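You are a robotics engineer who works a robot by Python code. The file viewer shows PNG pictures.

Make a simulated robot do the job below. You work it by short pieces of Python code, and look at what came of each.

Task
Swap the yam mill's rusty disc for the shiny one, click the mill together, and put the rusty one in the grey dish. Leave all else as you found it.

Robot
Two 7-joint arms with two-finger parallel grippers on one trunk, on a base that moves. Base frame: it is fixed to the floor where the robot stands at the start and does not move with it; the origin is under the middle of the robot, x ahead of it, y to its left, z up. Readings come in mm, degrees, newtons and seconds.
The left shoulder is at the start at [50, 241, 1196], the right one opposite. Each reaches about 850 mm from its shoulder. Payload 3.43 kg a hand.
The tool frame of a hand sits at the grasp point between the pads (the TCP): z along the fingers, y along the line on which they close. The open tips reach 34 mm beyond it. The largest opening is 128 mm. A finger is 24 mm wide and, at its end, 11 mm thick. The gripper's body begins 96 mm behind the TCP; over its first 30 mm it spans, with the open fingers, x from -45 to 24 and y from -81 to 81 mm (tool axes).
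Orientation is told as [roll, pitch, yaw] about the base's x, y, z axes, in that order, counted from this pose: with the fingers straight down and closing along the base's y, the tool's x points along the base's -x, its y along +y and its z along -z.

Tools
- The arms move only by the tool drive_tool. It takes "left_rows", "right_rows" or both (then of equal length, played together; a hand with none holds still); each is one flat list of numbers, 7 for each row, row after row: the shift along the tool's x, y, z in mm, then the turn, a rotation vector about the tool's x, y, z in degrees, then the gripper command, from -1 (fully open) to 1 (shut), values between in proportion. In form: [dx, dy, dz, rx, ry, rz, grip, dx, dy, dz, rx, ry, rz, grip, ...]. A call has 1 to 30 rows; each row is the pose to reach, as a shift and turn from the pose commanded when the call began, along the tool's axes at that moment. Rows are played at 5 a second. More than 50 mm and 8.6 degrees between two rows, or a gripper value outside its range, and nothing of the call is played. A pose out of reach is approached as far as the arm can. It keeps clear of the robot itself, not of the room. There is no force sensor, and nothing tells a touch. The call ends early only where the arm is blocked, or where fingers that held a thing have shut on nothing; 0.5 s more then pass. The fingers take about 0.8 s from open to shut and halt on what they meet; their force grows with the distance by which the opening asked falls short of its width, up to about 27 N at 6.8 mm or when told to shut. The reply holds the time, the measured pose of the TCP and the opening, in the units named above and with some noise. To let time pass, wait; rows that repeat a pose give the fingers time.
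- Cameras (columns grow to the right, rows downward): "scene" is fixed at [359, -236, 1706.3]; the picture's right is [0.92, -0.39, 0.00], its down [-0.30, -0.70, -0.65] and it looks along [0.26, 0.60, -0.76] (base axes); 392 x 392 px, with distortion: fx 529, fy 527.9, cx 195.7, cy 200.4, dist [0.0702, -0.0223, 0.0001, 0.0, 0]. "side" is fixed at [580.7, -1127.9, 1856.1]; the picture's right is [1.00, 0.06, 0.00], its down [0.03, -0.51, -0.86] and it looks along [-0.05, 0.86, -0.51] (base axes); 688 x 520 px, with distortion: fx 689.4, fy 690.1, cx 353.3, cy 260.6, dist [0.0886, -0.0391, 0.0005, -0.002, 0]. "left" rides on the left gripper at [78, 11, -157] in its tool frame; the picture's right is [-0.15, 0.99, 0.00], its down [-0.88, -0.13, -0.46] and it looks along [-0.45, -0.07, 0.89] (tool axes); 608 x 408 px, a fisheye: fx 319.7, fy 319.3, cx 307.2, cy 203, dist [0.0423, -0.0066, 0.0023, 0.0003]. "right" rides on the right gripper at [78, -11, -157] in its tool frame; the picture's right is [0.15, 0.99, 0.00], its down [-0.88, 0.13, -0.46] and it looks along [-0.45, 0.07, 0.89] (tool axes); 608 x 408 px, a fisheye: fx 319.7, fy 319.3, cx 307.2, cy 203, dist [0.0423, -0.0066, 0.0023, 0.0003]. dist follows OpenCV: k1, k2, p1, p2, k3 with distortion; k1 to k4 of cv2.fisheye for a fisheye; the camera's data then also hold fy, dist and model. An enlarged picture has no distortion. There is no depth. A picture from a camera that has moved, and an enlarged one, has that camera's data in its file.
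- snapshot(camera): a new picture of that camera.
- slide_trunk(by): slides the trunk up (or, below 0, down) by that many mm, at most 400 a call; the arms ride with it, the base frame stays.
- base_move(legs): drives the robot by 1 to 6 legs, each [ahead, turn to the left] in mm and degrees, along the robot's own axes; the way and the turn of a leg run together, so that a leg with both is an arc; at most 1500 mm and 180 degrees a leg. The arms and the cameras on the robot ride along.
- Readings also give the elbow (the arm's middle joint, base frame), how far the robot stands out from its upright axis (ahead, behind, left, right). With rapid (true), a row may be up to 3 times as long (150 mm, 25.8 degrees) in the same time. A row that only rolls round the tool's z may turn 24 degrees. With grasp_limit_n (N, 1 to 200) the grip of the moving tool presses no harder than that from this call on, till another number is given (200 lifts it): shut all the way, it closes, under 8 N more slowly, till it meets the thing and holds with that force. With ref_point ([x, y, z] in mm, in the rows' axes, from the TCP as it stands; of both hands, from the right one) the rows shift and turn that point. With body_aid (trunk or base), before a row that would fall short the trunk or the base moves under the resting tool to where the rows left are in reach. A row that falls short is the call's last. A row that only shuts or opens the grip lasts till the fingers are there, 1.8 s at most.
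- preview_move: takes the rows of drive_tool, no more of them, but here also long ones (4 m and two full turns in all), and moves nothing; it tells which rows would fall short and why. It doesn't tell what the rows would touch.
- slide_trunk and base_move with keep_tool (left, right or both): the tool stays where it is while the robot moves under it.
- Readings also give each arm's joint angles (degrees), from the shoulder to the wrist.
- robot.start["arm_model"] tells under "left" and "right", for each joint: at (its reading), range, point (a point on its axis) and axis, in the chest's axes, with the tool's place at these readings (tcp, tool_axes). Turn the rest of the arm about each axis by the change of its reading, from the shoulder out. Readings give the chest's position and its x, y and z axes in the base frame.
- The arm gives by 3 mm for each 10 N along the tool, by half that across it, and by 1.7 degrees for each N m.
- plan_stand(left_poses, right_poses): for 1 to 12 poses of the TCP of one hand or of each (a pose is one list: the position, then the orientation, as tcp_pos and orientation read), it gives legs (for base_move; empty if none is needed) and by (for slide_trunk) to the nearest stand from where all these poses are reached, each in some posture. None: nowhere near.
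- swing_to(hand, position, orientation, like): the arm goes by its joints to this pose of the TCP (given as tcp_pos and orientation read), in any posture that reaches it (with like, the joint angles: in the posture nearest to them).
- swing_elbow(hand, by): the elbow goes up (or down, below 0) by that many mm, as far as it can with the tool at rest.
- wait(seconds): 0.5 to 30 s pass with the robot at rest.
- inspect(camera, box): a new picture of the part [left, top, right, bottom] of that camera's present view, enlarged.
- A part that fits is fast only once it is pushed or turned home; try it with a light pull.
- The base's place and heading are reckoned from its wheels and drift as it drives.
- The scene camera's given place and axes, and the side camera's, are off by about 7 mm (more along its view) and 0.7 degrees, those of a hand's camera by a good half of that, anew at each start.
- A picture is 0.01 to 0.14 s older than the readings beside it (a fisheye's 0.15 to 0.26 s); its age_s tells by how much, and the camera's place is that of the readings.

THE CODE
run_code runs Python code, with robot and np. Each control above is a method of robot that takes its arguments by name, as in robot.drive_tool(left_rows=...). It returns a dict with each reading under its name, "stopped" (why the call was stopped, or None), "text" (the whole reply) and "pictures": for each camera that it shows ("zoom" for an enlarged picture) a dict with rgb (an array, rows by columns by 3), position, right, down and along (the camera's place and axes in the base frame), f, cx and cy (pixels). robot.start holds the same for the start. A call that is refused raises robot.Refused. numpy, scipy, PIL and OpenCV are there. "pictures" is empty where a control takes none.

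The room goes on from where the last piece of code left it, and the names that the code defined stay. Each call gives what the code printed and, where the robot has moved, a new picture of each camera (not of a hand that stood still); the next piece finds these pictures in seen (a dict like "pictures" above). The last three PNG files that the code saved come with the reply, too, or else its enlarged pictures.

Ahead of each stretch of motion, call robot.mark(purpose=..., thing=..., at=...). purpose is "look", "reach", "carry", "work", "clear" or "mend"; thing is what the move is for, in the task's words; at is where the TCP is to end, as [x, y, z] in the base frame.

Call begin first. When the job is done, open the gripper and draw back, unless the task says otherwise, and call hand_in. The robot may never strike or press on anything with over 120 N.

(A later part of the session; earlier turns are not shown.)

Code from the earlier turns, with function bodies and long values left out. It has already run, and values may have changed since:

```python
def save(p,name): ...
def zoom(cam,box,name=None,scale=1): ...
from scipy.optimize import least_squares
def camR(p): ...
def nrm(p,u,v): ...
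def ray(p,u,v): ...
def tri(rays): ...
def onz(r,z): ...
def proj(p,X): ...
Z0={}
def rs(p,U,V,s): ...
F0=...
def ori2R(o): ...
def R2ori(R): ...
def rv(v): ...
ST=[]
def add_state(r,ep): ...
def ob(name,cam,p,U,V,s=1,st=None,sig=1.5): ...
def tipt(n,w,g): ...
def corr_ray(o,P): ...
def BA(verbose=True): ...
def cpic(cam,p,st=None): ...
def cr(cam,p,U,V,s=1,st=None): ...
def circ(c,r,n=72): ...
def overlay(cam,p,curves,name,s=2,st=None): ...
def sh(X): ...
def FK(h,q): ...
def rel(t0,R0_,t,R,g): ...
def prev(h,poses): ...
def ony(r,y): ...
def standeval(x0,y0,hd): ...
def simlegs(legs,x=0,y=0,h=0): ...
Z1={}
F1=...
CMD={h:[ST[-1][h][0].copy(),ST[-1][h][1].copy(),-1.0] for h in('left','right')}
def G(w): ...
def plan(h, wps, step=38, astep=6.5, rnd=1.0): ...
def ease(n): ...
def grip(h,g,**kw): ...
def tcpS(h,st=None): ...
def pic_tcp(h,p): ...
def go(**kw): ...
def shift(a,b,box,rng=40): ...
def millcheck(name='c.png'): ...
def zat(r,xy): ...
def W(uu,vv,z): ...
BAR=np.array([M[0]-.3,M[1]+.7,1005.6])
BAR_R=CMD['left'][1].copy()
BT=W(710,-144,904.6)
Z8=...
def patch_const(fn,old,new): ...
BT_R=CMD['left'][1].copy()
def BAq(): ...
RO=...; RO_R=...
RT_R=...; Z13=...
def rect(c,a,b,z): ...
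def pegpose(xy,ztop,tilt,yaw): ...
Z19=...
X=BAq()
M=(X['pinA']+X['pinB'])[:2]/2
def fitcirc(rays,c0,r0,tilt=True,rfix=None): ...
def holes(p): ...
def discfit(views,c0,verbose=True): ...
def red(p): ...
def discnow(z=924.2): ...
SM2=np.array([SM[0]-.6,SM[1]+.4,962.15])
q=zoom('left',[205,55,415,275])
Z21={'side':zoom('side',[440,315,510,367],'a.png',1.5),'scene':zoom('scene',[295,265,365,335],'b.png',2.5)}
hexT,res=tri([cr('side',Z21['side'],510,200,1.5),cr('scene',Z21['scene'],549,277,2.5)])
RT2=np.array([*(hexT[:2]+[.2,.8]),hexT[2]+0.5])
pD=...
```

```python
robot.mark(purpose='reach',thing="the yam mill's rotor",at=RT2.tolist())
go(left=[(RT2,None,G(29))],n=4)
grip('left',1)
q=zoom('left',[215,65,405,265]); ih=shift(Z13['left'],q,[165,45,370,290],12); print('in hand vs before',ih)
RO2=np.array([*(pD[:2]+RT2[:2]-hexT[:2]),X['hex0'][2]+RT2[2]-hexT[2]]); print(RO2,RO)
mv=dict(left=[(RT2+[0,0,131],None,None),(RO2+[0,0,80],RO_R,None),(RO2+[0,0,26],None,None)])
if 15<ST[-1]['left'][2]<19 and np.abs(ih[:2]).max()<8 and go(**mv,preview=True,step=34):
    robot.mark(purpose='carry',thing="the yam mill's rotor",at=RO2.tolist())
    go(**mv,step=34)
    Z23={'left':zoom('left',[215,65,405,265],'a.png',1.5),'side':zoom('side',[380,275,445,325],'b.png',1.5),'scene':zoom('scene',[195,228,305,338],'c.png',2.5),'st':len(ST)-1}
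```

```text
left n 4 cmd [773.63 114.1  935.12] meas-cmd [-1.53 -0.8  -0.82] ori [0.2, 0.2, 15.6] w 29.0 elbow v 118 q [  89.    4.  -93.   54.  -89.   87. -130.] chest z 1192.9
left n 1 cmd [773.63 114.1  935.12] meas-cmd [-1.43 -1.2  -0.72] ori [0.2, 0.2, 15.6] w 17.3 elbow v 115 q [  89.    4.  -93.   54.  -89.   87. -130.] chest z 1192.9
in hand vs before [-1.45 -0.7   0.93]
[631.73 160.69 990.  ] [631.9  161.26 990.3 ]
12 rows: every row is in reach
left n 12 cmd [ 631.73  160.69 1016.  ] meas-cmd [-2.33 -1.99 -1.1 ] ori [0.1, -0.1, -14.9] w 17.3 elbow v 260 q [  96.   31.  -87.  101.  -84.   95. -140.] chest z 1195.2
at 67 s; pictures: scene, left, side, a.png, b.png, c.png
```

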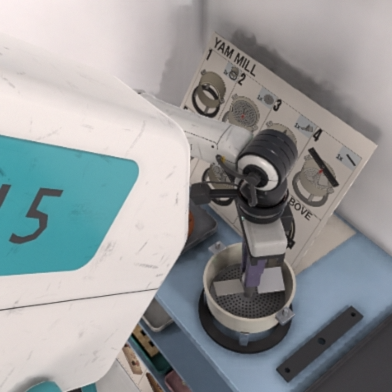

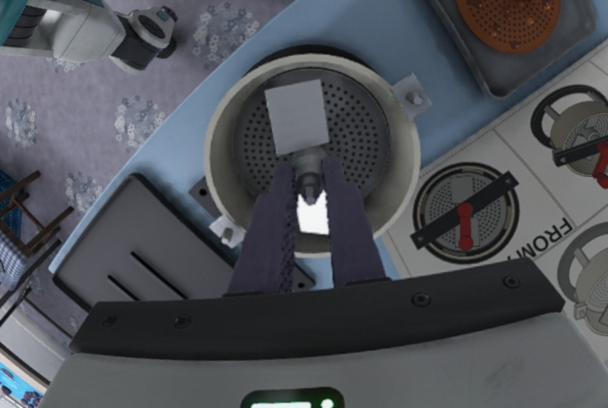

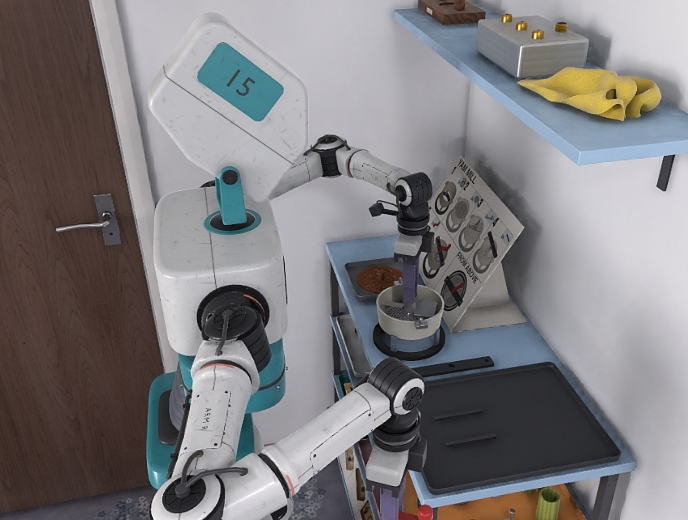

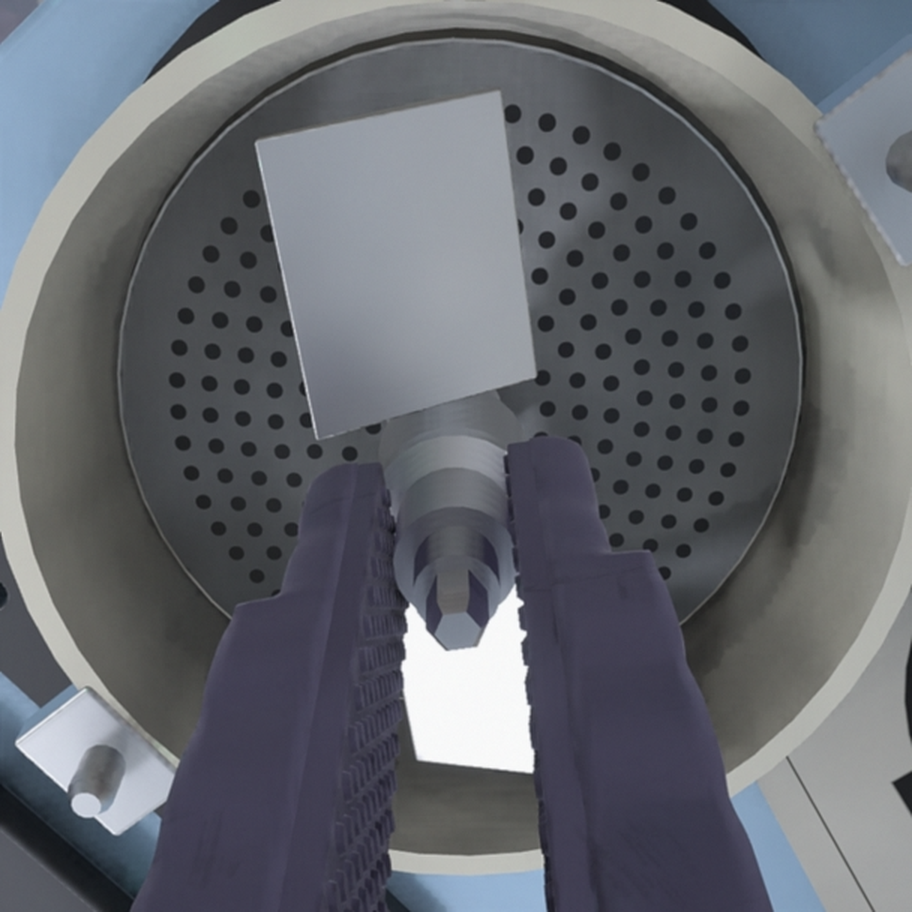

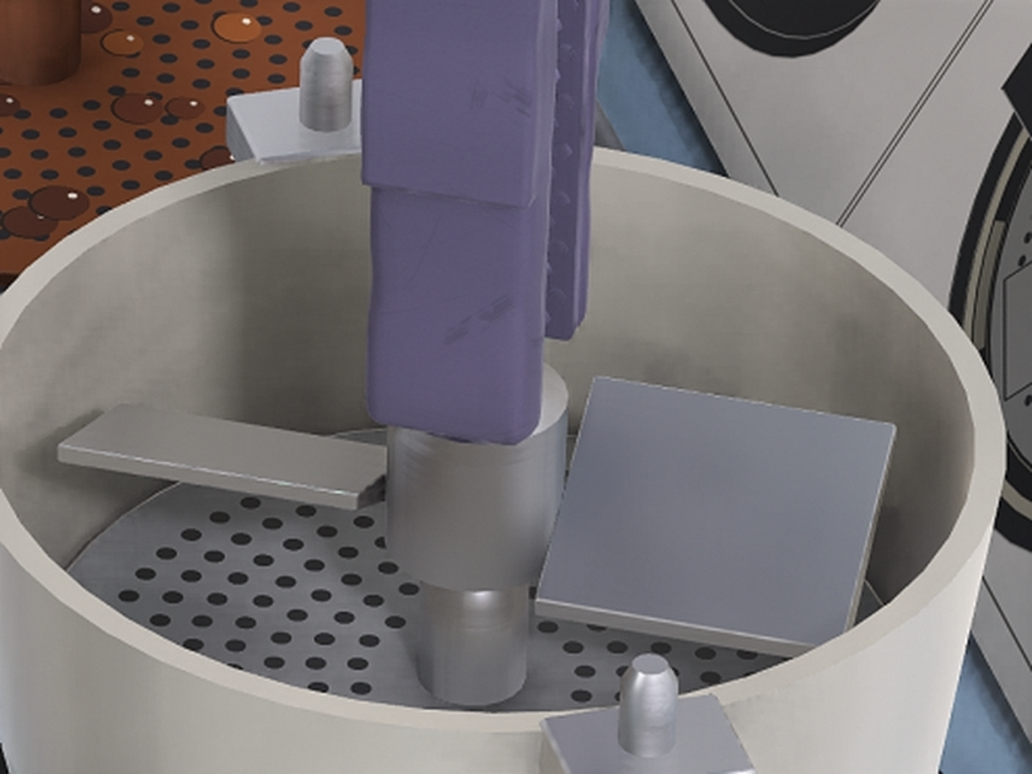

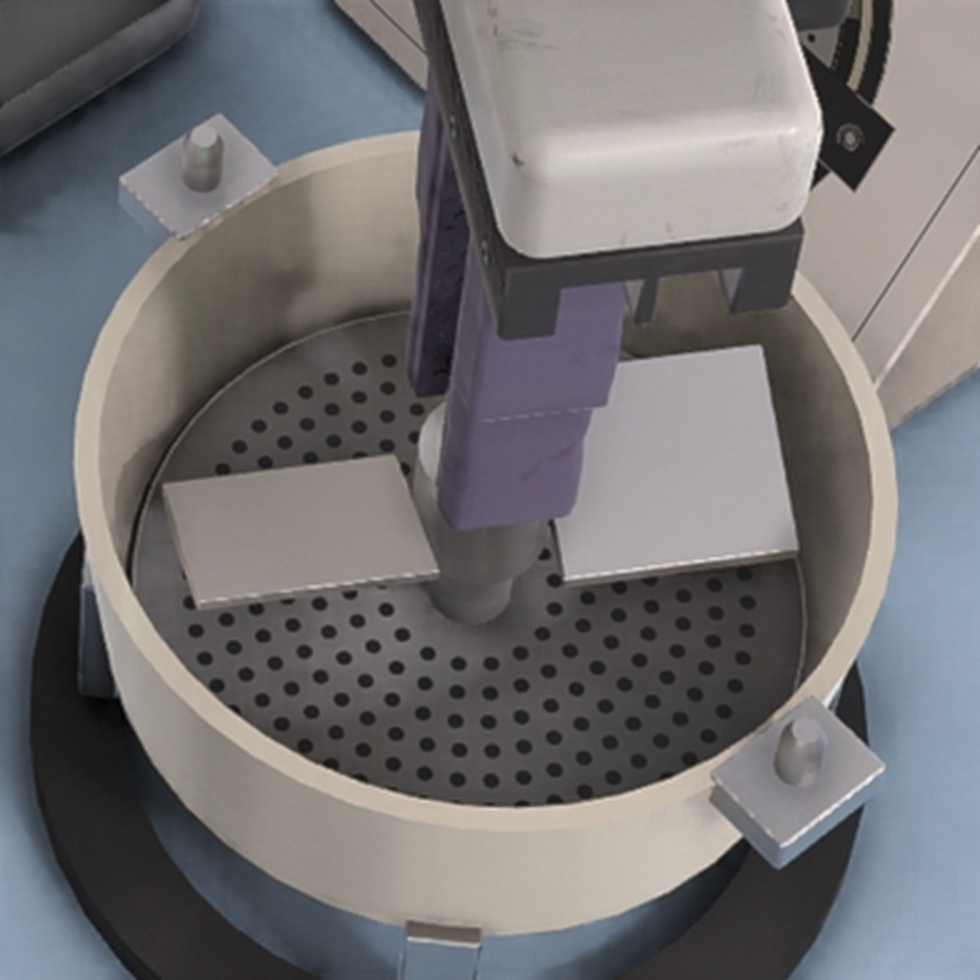

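```python
c0=np.array([*np.mean([X[k][:2] for k in('r2','r3','r6','r8')],0),X['hex0'][2]]); print('model centre',c0,X['hex0'])
RM={k:X[k]-c0 for k in('r2','r3','r5','r6','r7','r8')}; RM['r1']=RM['r7']*[-1,-1,1]; RM['r4']=RM['r5']*[-1,-1,1]; RM['hex']=np.zeros(3)
def posefit(model,obs,c):
    def f(p):
        Q=rv(p[3:]); return np.concatenate([np.cross(p[:3]+Q@model[k]-o,d) for k,(o,d) in obs])
    s=least_squares(f,[*c,0,0,0]); return s.x[:3],s.x[3:],np.sqrt(np.mean(s.fun**2)*3)
o_=[(k,cr('side',Z23['side'],*q,1.5)) for k,q in dict(r1=(112,404),r4=(58,446),r3=(356,493),r6=(596,377),r5=(895,426),r8=(536,599)).items()]
o_+=[(k,cr('scene',Z23['scene'],*q,2.5)) for k,q in dict(r1=(163,484),r4=(198,602),r3=(438,573),r2=(396,454),r5=(761,346),r7=(797,549),r8=(565,579)).items()]
c,w_,e=posefit(RM,o_,[*M,1015]); bot=c+rv(w_)@[0,0,-66]; print(c,w_,e,'bottom',bot,'peg',pD[:2])
```

```text
model centre [631.71 161.13 989.5 ] [631.79 161.06 989.5 ]
[ 631.    158.91 1014.53] [0.1  0.07 0.18] 0.4206512810384355 bottom [630.92 159.03 948.53] peg [631.53 159.89]
at 67 s; pictures: none, as the robot has not moved
```

```python
RO3=CMD['left'][0]+[.2,1.1,X['hex0'][2]-c[2]]
robot.mark(purpose='work',thing="the yam mill's rotor",at=RO3.tolist())
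r=go(left=[(RO3+[0,0,23],None,None),(RO3+[0,0,14],None,None)],n=4)
if r['left_tcp_pos'][2]-CMD['left'][0][2]<1.3:
    go(left=[(RO3-[0,0,4.5],None,None)],n=6)
Z24={'left':zoom('left',[215,65,405,265],'a.png',1.5),'side':zoom('side',[380,275,445,325],'b.png',1.5),'scene':zoom('scene',[195,228,305,338],'c.png',2.5),'st':len(ST)-1}
discfit([('scene',Z24['scene']),('side',Z24['side'])],np.array([*M,923.6]));
```

```text
left n 4 cmd [ 631.93  161.79 1004.97] meas-cmd [-0.53 -0.29 -1.07] ori [0.0, -0.1, -14.9] w 17.3 elbow v 259 q [  95.   32.  -88.  101.  -85.   94. -141.] chest z 1195.2
left n 6 cmd [631.93 161.79 986.47] meas-cmd [ 0.57 -0.89  4.03] ori [0.3, -0.2, -14.8] w 17.3 elbow v 255 q [  93.   32.  -89.  102.  -87.   92. -141.] chest z 1197.0
disc centre [632.07 160.81 923.66] tilt [-0.05 -0.07] rings [53.87  6.17] n 123 med res 0.03276599691750448
at 69 s; pictures: scene, left, side, a.png, b.png, c.png
```

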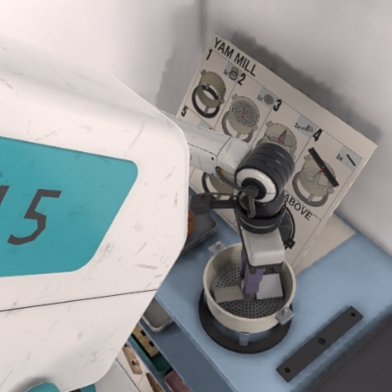

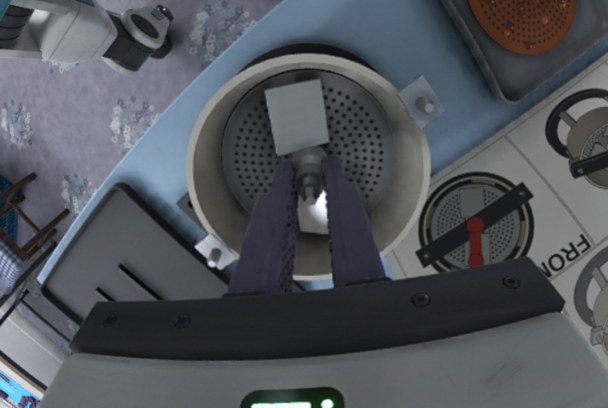

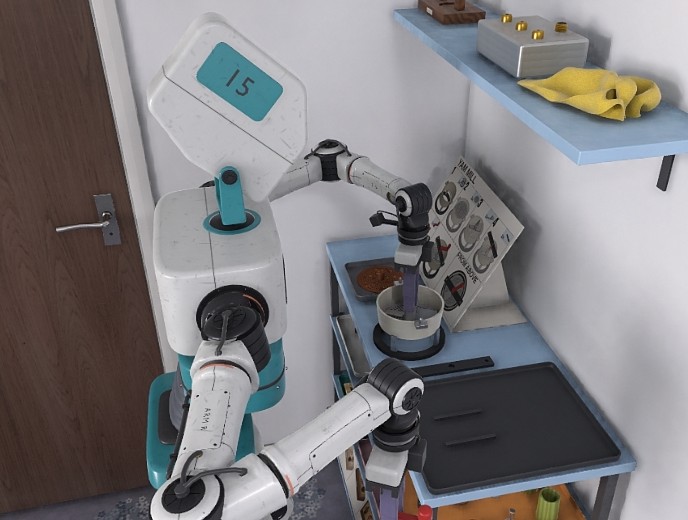

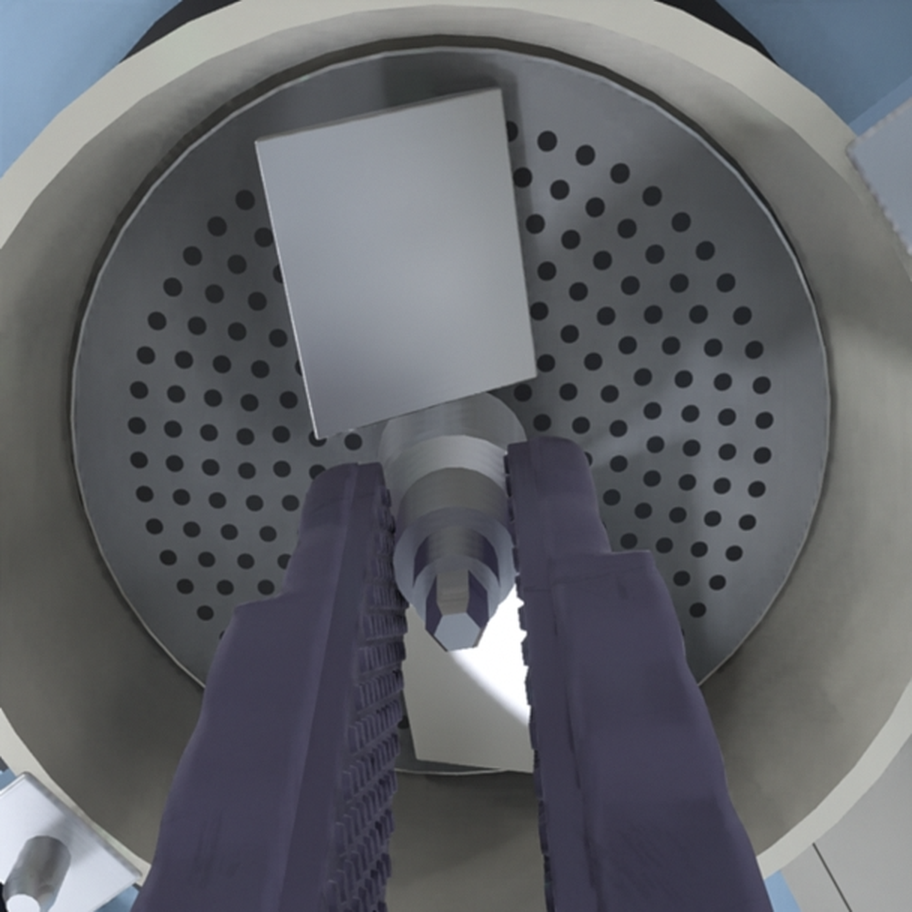

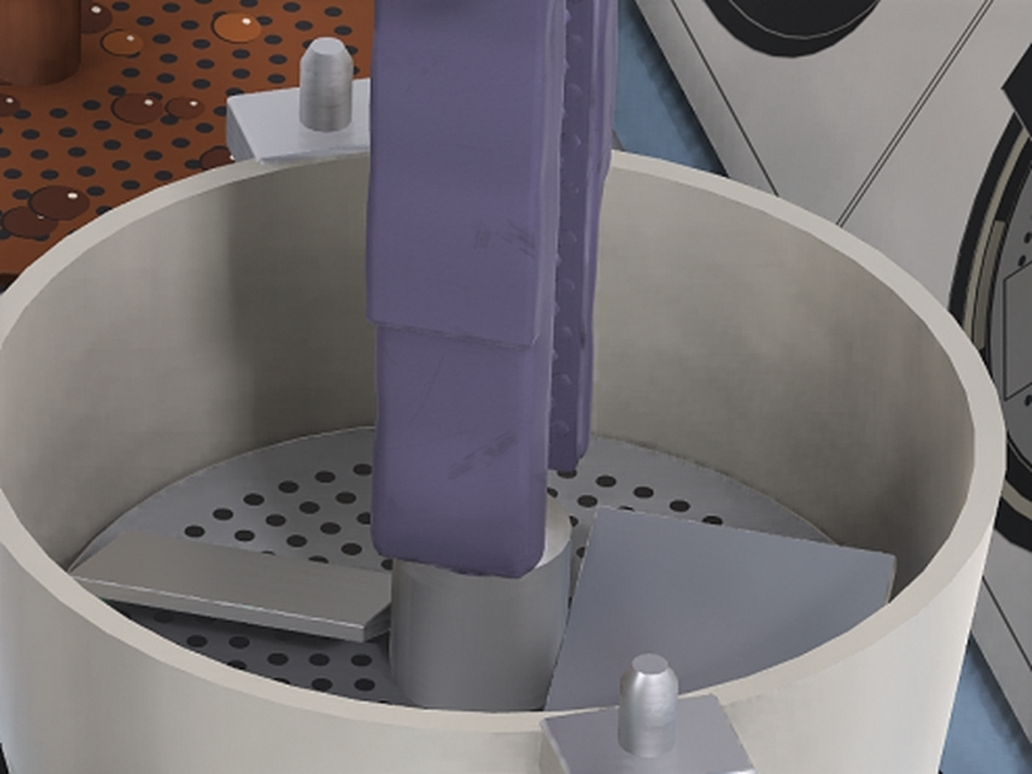

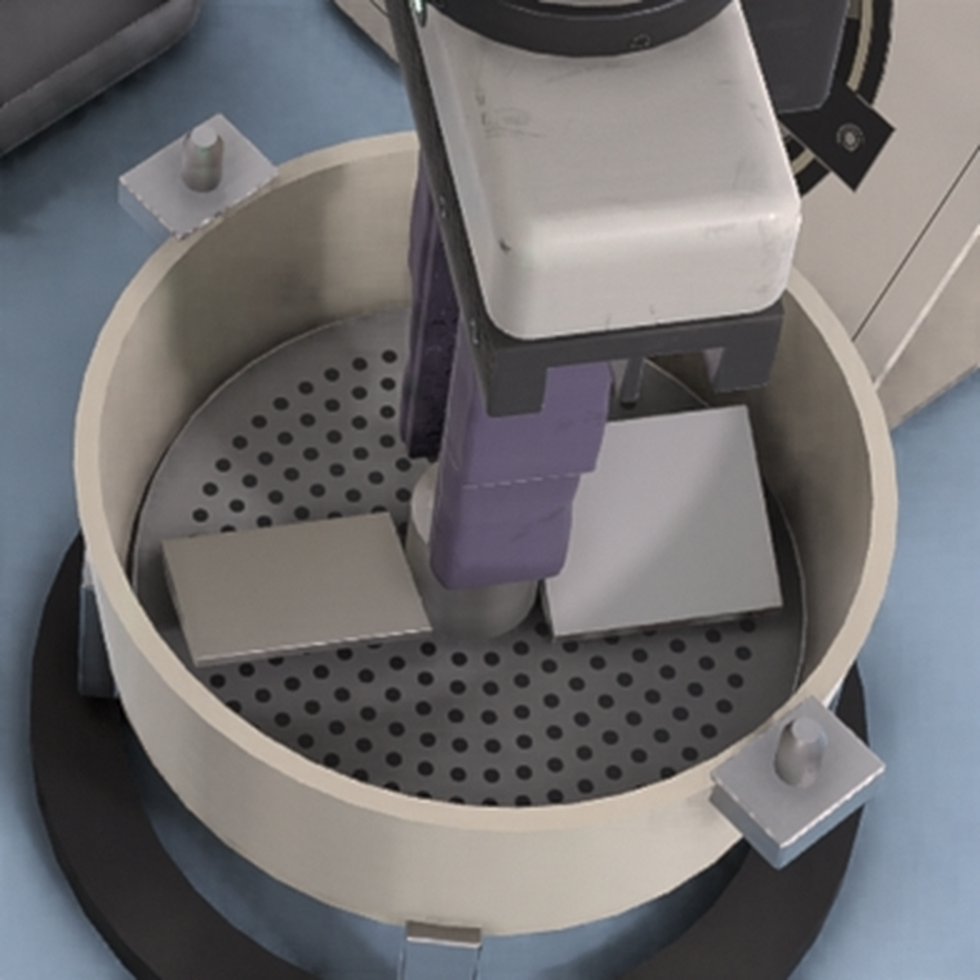

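```python
robot.mark(purpose='work',thing="the yam mill's rotor",at=RO3.tolist())
go(left=[(RO3+[-.7,-.5,.3],None,None)],n=2)
robot.mark(purpose='clear',thing="the yam mill's rotor",at=(RO3+[0,0,55]).tolist())
grip('left',G(40),quiet=True)
print('bar hole',X['tbC'],'BT',BT, 'yaw',np.degrees(np.arctan2(*(X['tbA']-X['tbC'])[1::-1])))
BT2=np.array([*(X['tbC'][:2]+[.6,1.0]),905.6])
robot.mark(purpose='reach',thing="the yam mill's bar",at=BT2.tolist())
go(left=[(RO3+[-.7,-.5,58],None,None),(W(700,-125,1040),BT_R,None),(BT2+[0,0,100],None,None),(BT2+[0,0,16],None,None)])
Z25={'left':zoom('left',[170,15,450,295],'a.png',1.5),'rot':zoom('side',[385,285,438,325],'b.png',1.5),'rotS':zoom('scene',[210,250,290,320],'c.png',2.5),'st':len(ST)-1}
```

```text
left n 2 cmd [631.23 161.29 991.27] meas-cmd [-1.03  0.71 -2.37] ori [0.1, -0.1, -14.9] w 17.3 elbow v 262 q [  93.   32.  -89.  102.  -87.   92. -141.] chest z 1196.7
bar hole [722.13  52.84 876.42] BT [722.48  53.5  904.6 ] yaw 15.672174520811577
left n 11 cmd [722.73  53.84 921.6 ] meas-cmd [ 0.17  0.96 -2.2 ] ori [0.0, 0.0, 15.7] w 40.4 elbow v 121 q [  88.    5.  -95.   70.  -90.   85. -115.] chest z 1197.2
at 73 s; pictures: scene, left, side, a.png, b.png, c.png
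```

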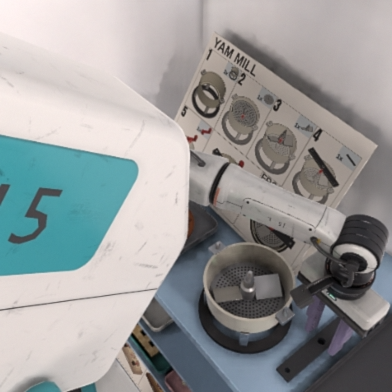

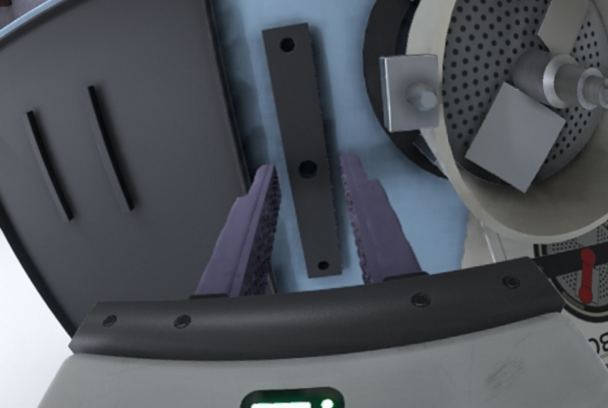

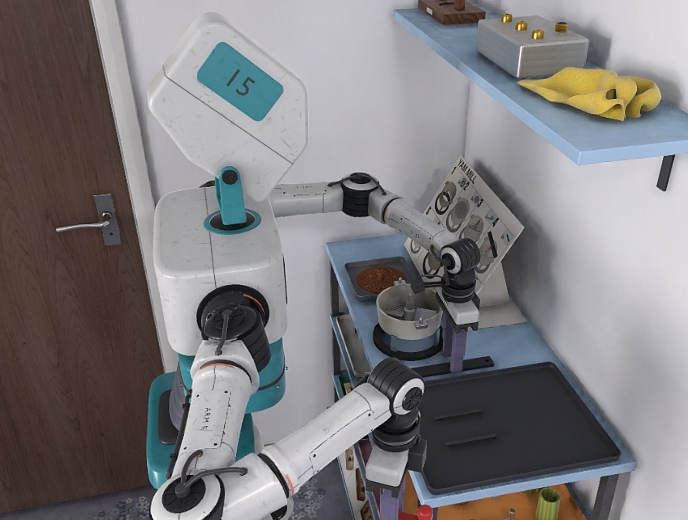

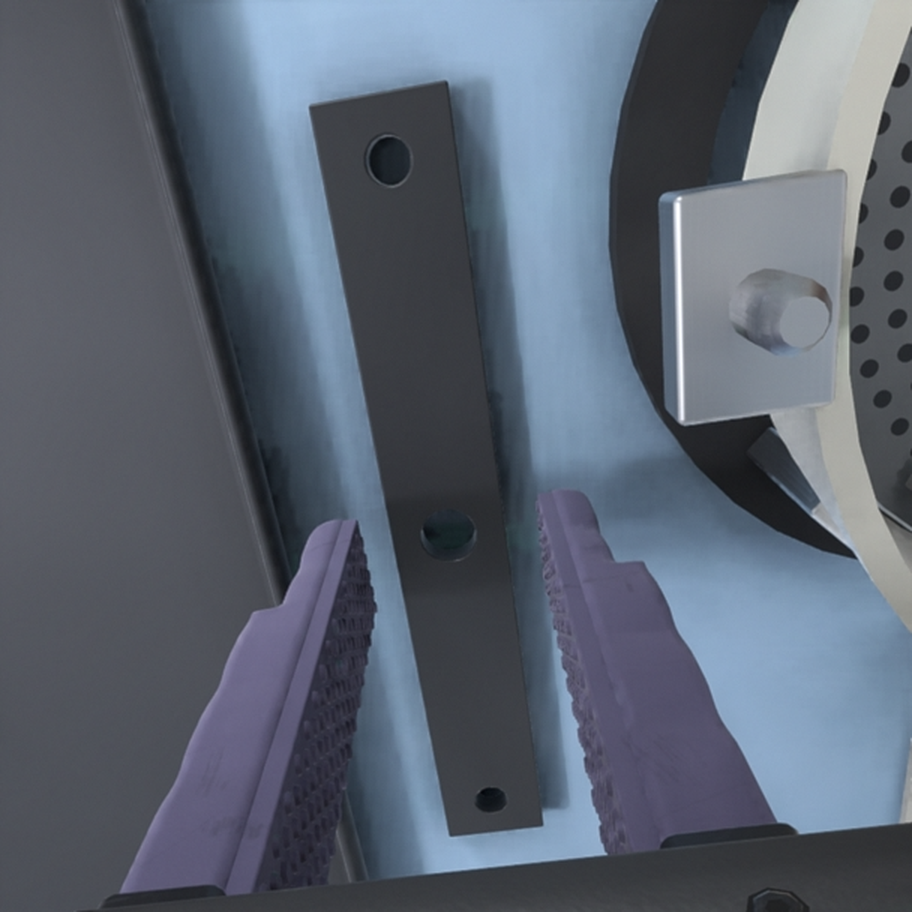

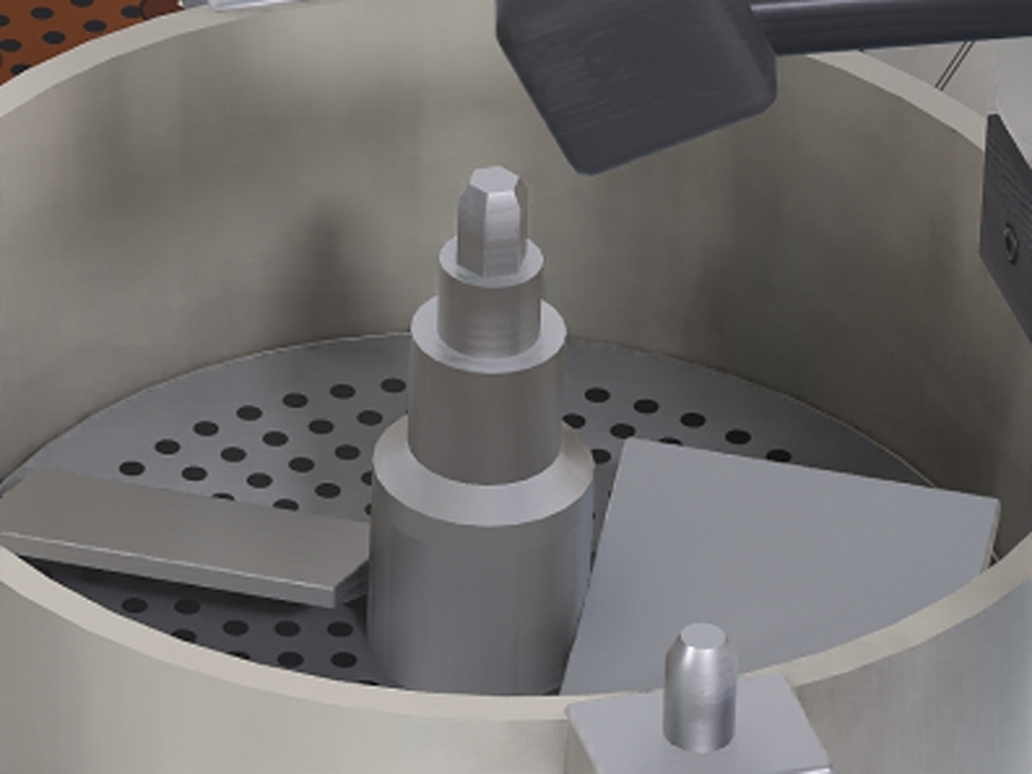

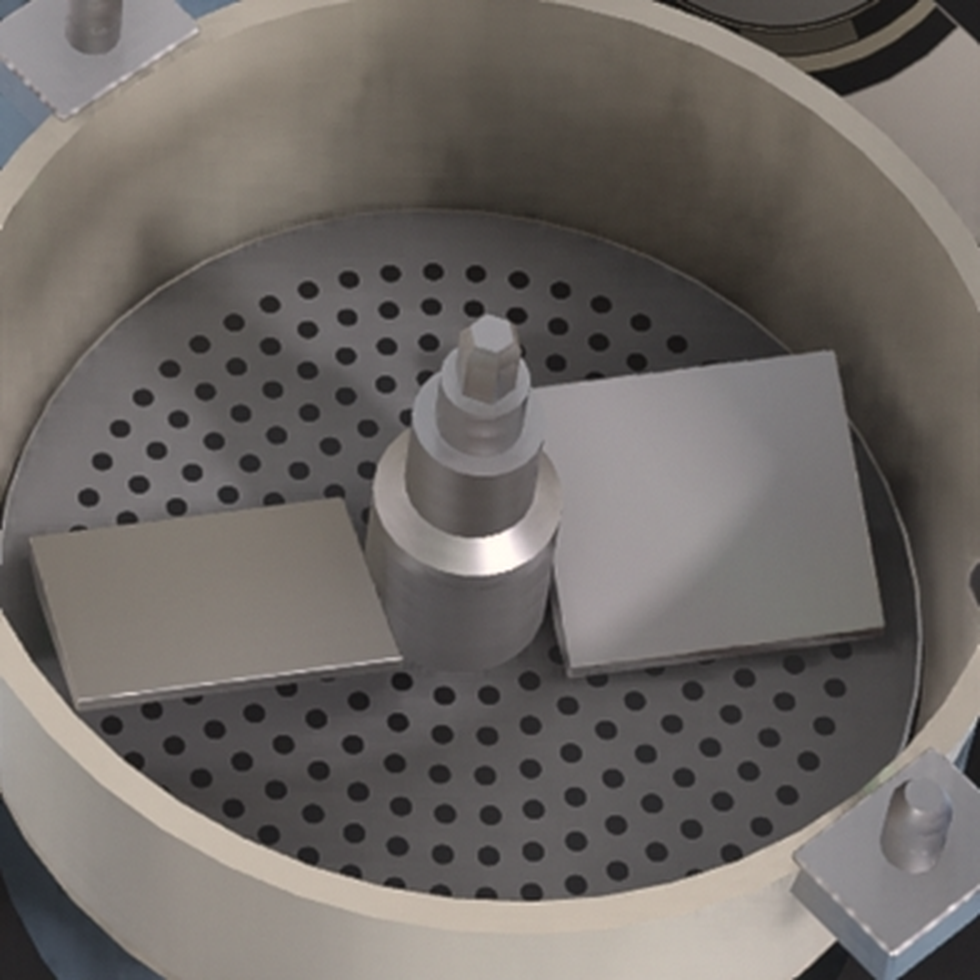

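```python
hex1,res=tri([cr('side',Z25['rot'],493,180,1.5),cr('scene',Z25['rotS'],490,333,2.5)]); print('hex',hex1,res)
BT2[2]=905.3
robot.mark(purpose='reach',thing="the yam mill's bar",at=BT2.tolist())
go(left=[(BT2,None,None)],n=4)
grip('left',1)
q=zoom('left',[170,15,450,295]); ih=shift(Z8['left'],q,[195,45,315,140],12); print('in hand vs before',ih,shift(Z8['left'],q,[275,350,330,405],12))
mv=dict(left=[(BT2+[0,0,95],None,None),(W(708,-140,1040),None,None),(BAR+[0,0,45],BAR_R,None),(BAR+[0,0,26],None,None)])
if 26<ST[-1]['left'][2]<29 and np.abs(ih[:2]).max()<8 and go(**mv,preview=True,astep=7.6):
    robot.mark(purpose='carry',thing="the yam mill's bar",at=BAR.tolist())
    go(**mv,astep=7.6)
    Z26={'left':zoom('left',[170,15,450,295],'a.png',2),'scene':zoom('scene',[195,218,315,338],'b.png',2.5),'side':zoom('side',[370,260,460,330],'c.png',2),'st':len(ST)-1}
```

```text
hex [631.21 161.28 989.63] [0. 0.]
left n 4 cmd [722.73  53.84 905.3 ] meas-cmd [-0.73  0.76  0.5 ] ori [0.0, 0.0, 15.7] w 40.4 elbow v 118 q [  87.    5.  -96.   70.  -91.   83. -115.] chest z 1197.2
left n 1 cmd [722.73  53.84 905.3 ] meas-cmd [-0.73  0.86  0.4 ] ori [-0.1, 0.0, 15.7] w 27.6 elbow v 118 q [  87.    5.  -96.   70.  -91.   83. -115.] chest z 1197.2
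in hand vs before [ 0.4  -6.37  0.89] [-12.     8.     0.32]
17 rows: every row is in reach
left n 17 cmd [ 631.3  161.1 1031.6] meas-cmd [ 1.2  0.1 -0.7] ori [0.1, -0.1, 105.4] w 27.6 elbow v 255 q [102.  31. -92. 100. -79.  92. -22.] chest z 1196.7
at 79 s; pictures: scene, left, side, a.png, b.png, c.png
```

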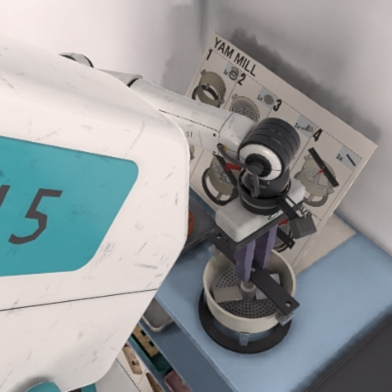

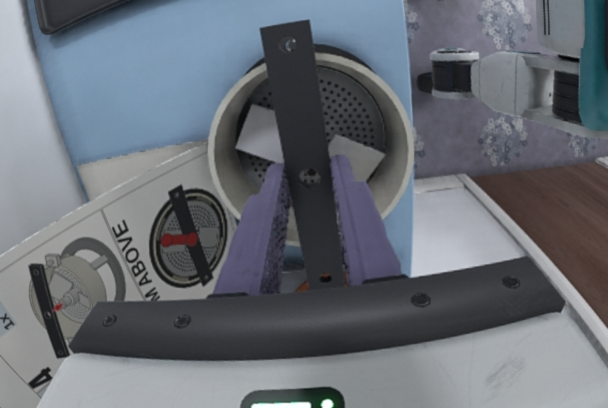

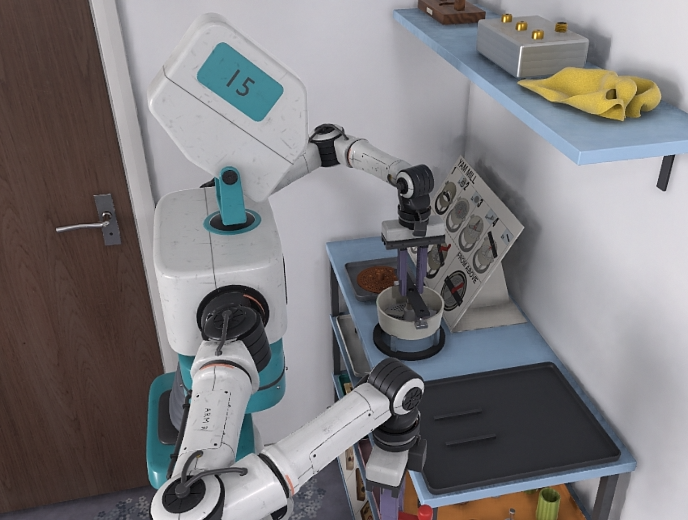

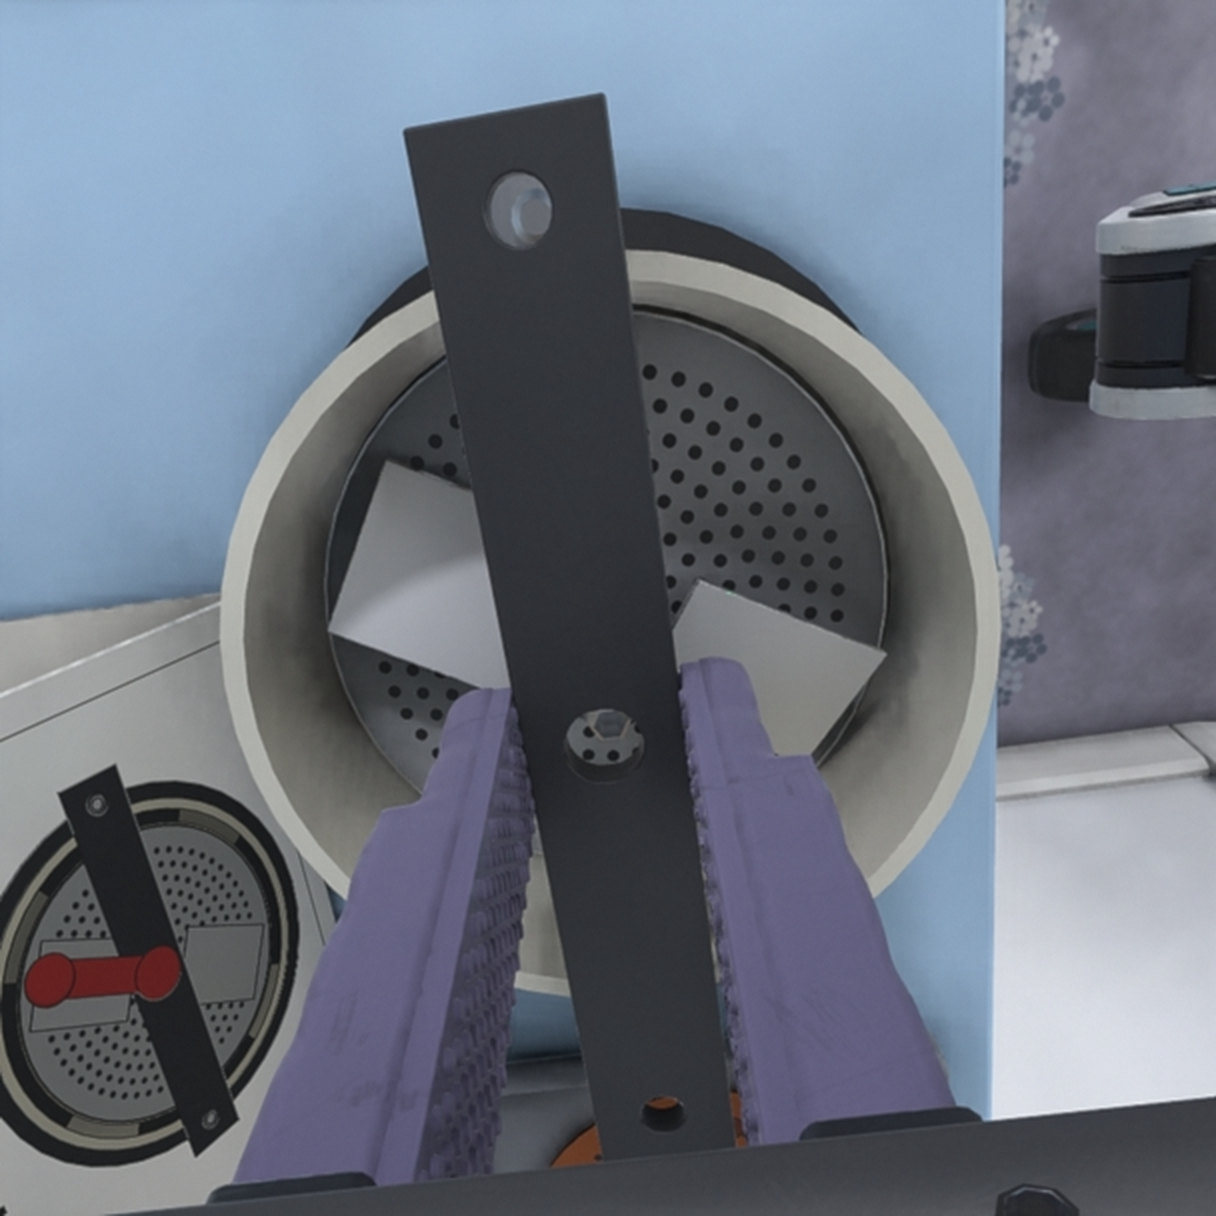

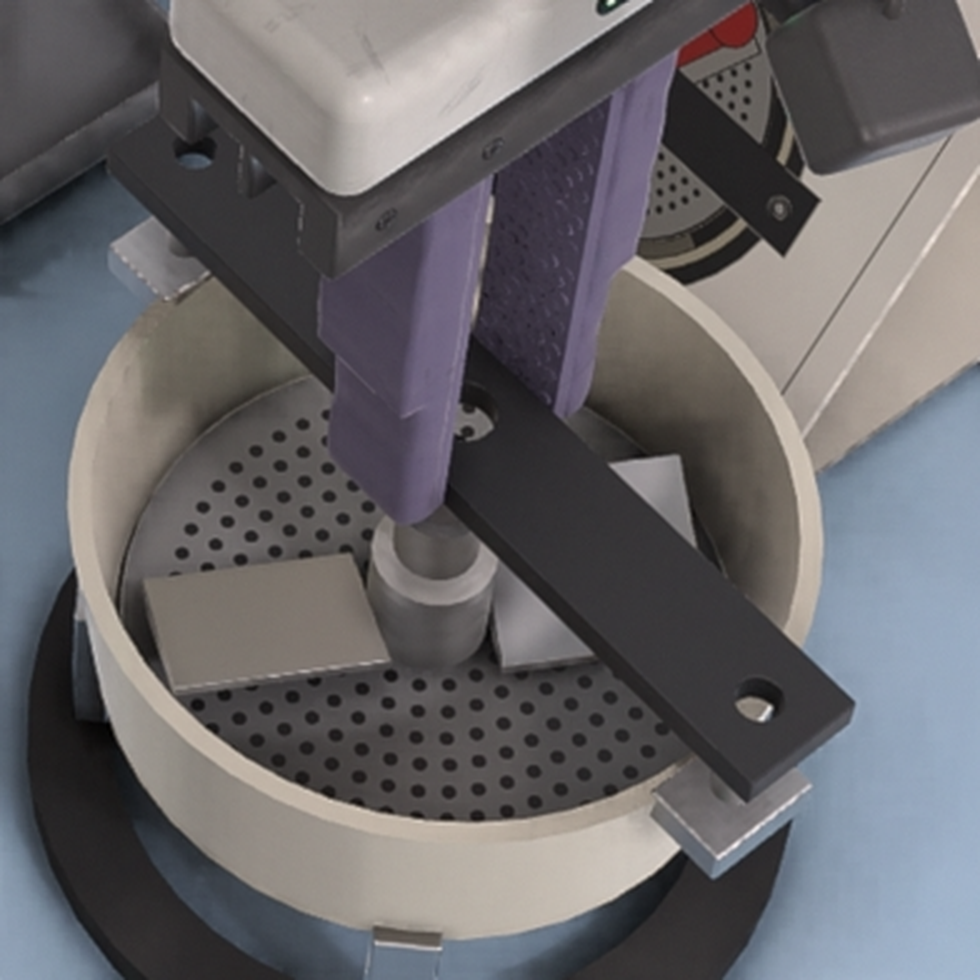

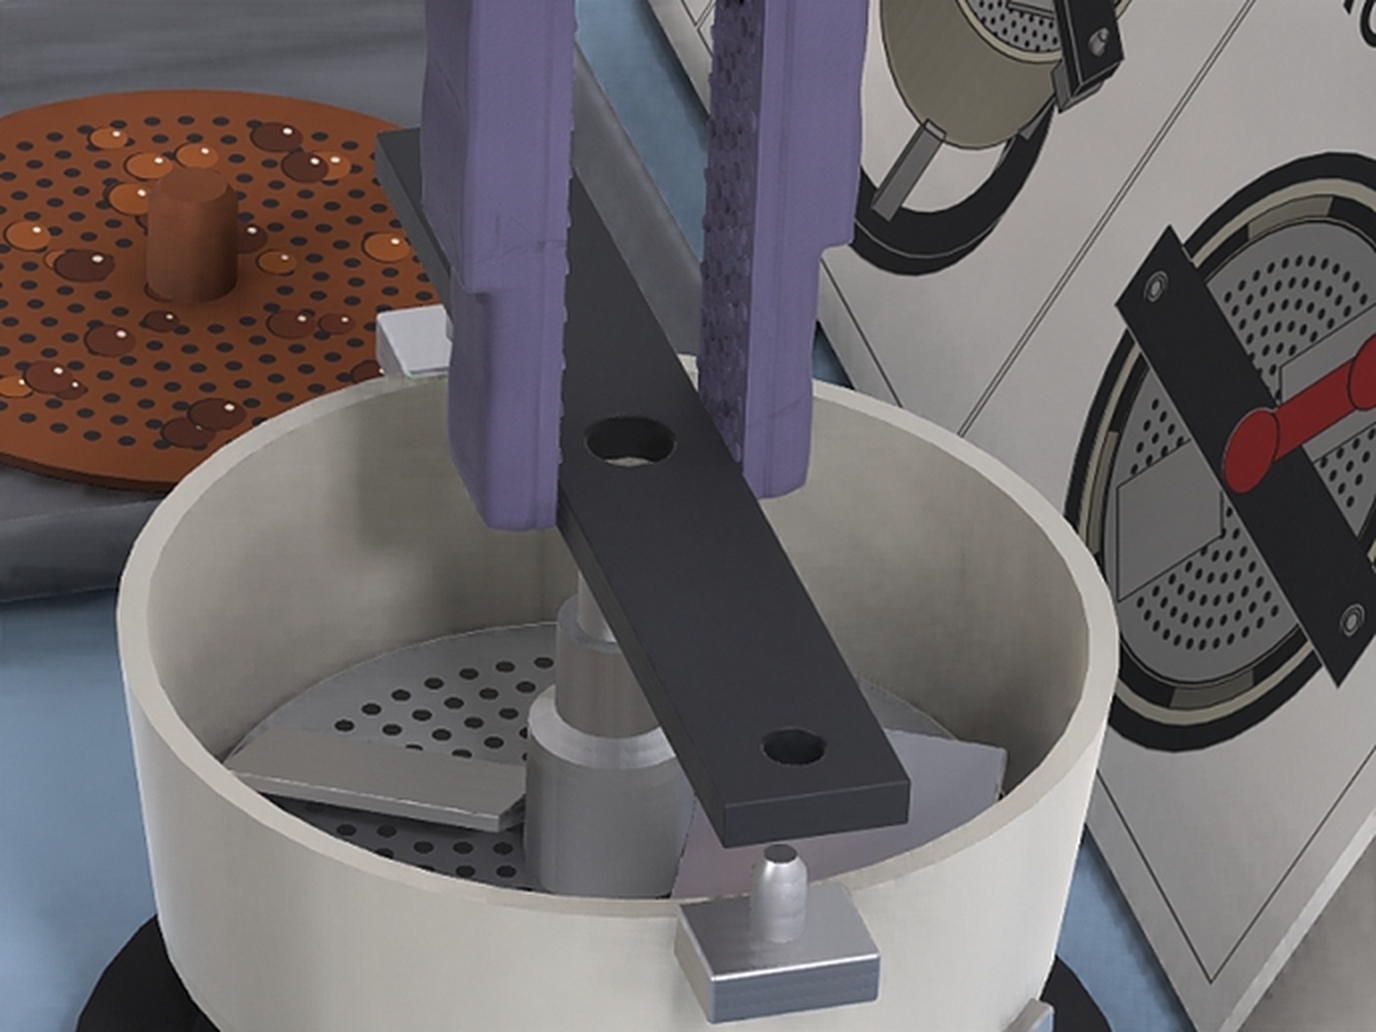

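```python
zb=np.mean([X[k][2] for k in('barA_l','barA_r','barB_l','barB_r')]); cb=np.array([*M,zb])
BM={k:X[k]-cb for k in('barA_l','barA_r','barB_l','barB_r')}; BM['C']=np.zeros(3); BM['A']=np.array([*X['pinA'][:2],zb])-cb; BM['B']=np.array([*X['pinB'][:2],zb])-cb
o0=[(k,cr('side',Z0['side'],*F0[k]['side'],2)) for k in('barA_l','barB_l','barB_r')]+[('barA_l',cr('scene',Z0['scene'],87,196,3))]+[(k,cr('scene',Z1['scene'],*F1[k]['scene'],3)) for k in('barB_l','barB_r')]
print('at first',*posefit(BM,o0,cb),cb)
o_=[(k,cr('side',Z26['side'],*q,2)) for k,q in dict(barA_l=(377,133),barB_l=(723,806),barB_r=(909,779),B=(794,746),C=(630,441)).items()]
o_+=[(k,cr('scene',Z26['scene'],*q,2.5)) for k,q in dict(barA_l=(106,151),barB_l=(749,783),barB_r=(856,704),B=(758,699)).items()]
c,w_,e=posefit(BM,o_,cb+[0,0,26]); print(c,w_,e)
for k,n in(('A','pinA'),('B','pinB')): print(k,(c+rv(w_)@BM[k])-X[n])
# straight from the hand camera
hb=onz(cr('left',Z26['left'],518,210,2),c[2]); pb_=onz(cr('left',Z26['left'],534,213,2),X['pinB'][2]); print('hole B - pin B',hb-pb_)
hc=onz(cr('left',Z26['left'],604,745,2),c[2]); hx=onz(cr('left',Z26['left'],612,723,2),hex1[2]); print('hole C - hex',hc-hx)
```

```text
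at first [631.35 160.55 977.15] [ 0.1  -0.13  0.07] 0.26341014622233866 [631.28 160.51 977.34]
[ 632.14  159.66 1002.42] [ 0.1  -0.07  0.23] 0.3060454651713863
A [ 0.54 -0.94 19.94]
B [ 1.18 -0.76 19.76]
hole B - pin B [ 1.22  0.08 19.87]
hole C - hex [ 1.61 -0.86 12.8 ]
at 79 s; pictures: none, as the robot has not moved
```

```python
BAR2=CMD['left'][0]+[-1.0,1.1,977.15-c[2]]; BAR2_R=rv([0,0,-.12])@CMD['left'][1]; print(BAR2)
robot.mark(purpose='carry',thing="the yam mill's bar",at=BAR2.tolist())
go(left=[(BAR2+[0,0,21],BAR2_R,None),(BAR2+[0,0,12],None,None)],n=4)
def track(Za,Zb,X0,boxes):
    rr=[]
    for cam,box in boxes.items():
        s=shift(Za[cam],Zb[cam],box,110); qa,qb=cpic(cam,Za[cam]),cpic(cam,Zb[cam]); uv=proj(qa,X0)[0]+s[:2]; rr.append(ray(qb,*uv)); print(cam,s,end=' ')
    x,e=tri(rr); print('res',e[0].round(2)); return x
def barviews(): return {'left':zoom('left',[170,15,450,295],'a.png',2),'scene':zoom('scene',[195,218,315,338],'b.png',2.5),'side':zoom('side',[370,260,460,330],'c.png',2),'st':len(ST)-1}
Z27=barviews()
```

```text
[ 630.3   162.2  1006.33]
left n 4 cmd [ 630.3   162.2  1018.33] meas-cmd [ 0.7  -0.3  -0.33] ori [0.1, -0.1, 105.4] w 27.6 elbow v 260 q [101.  32. -93. 101. -80.  91. -22.] chest z 1196.7
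at 80 s; pictures: scene, left, side, a.png, b.png, c.png
```

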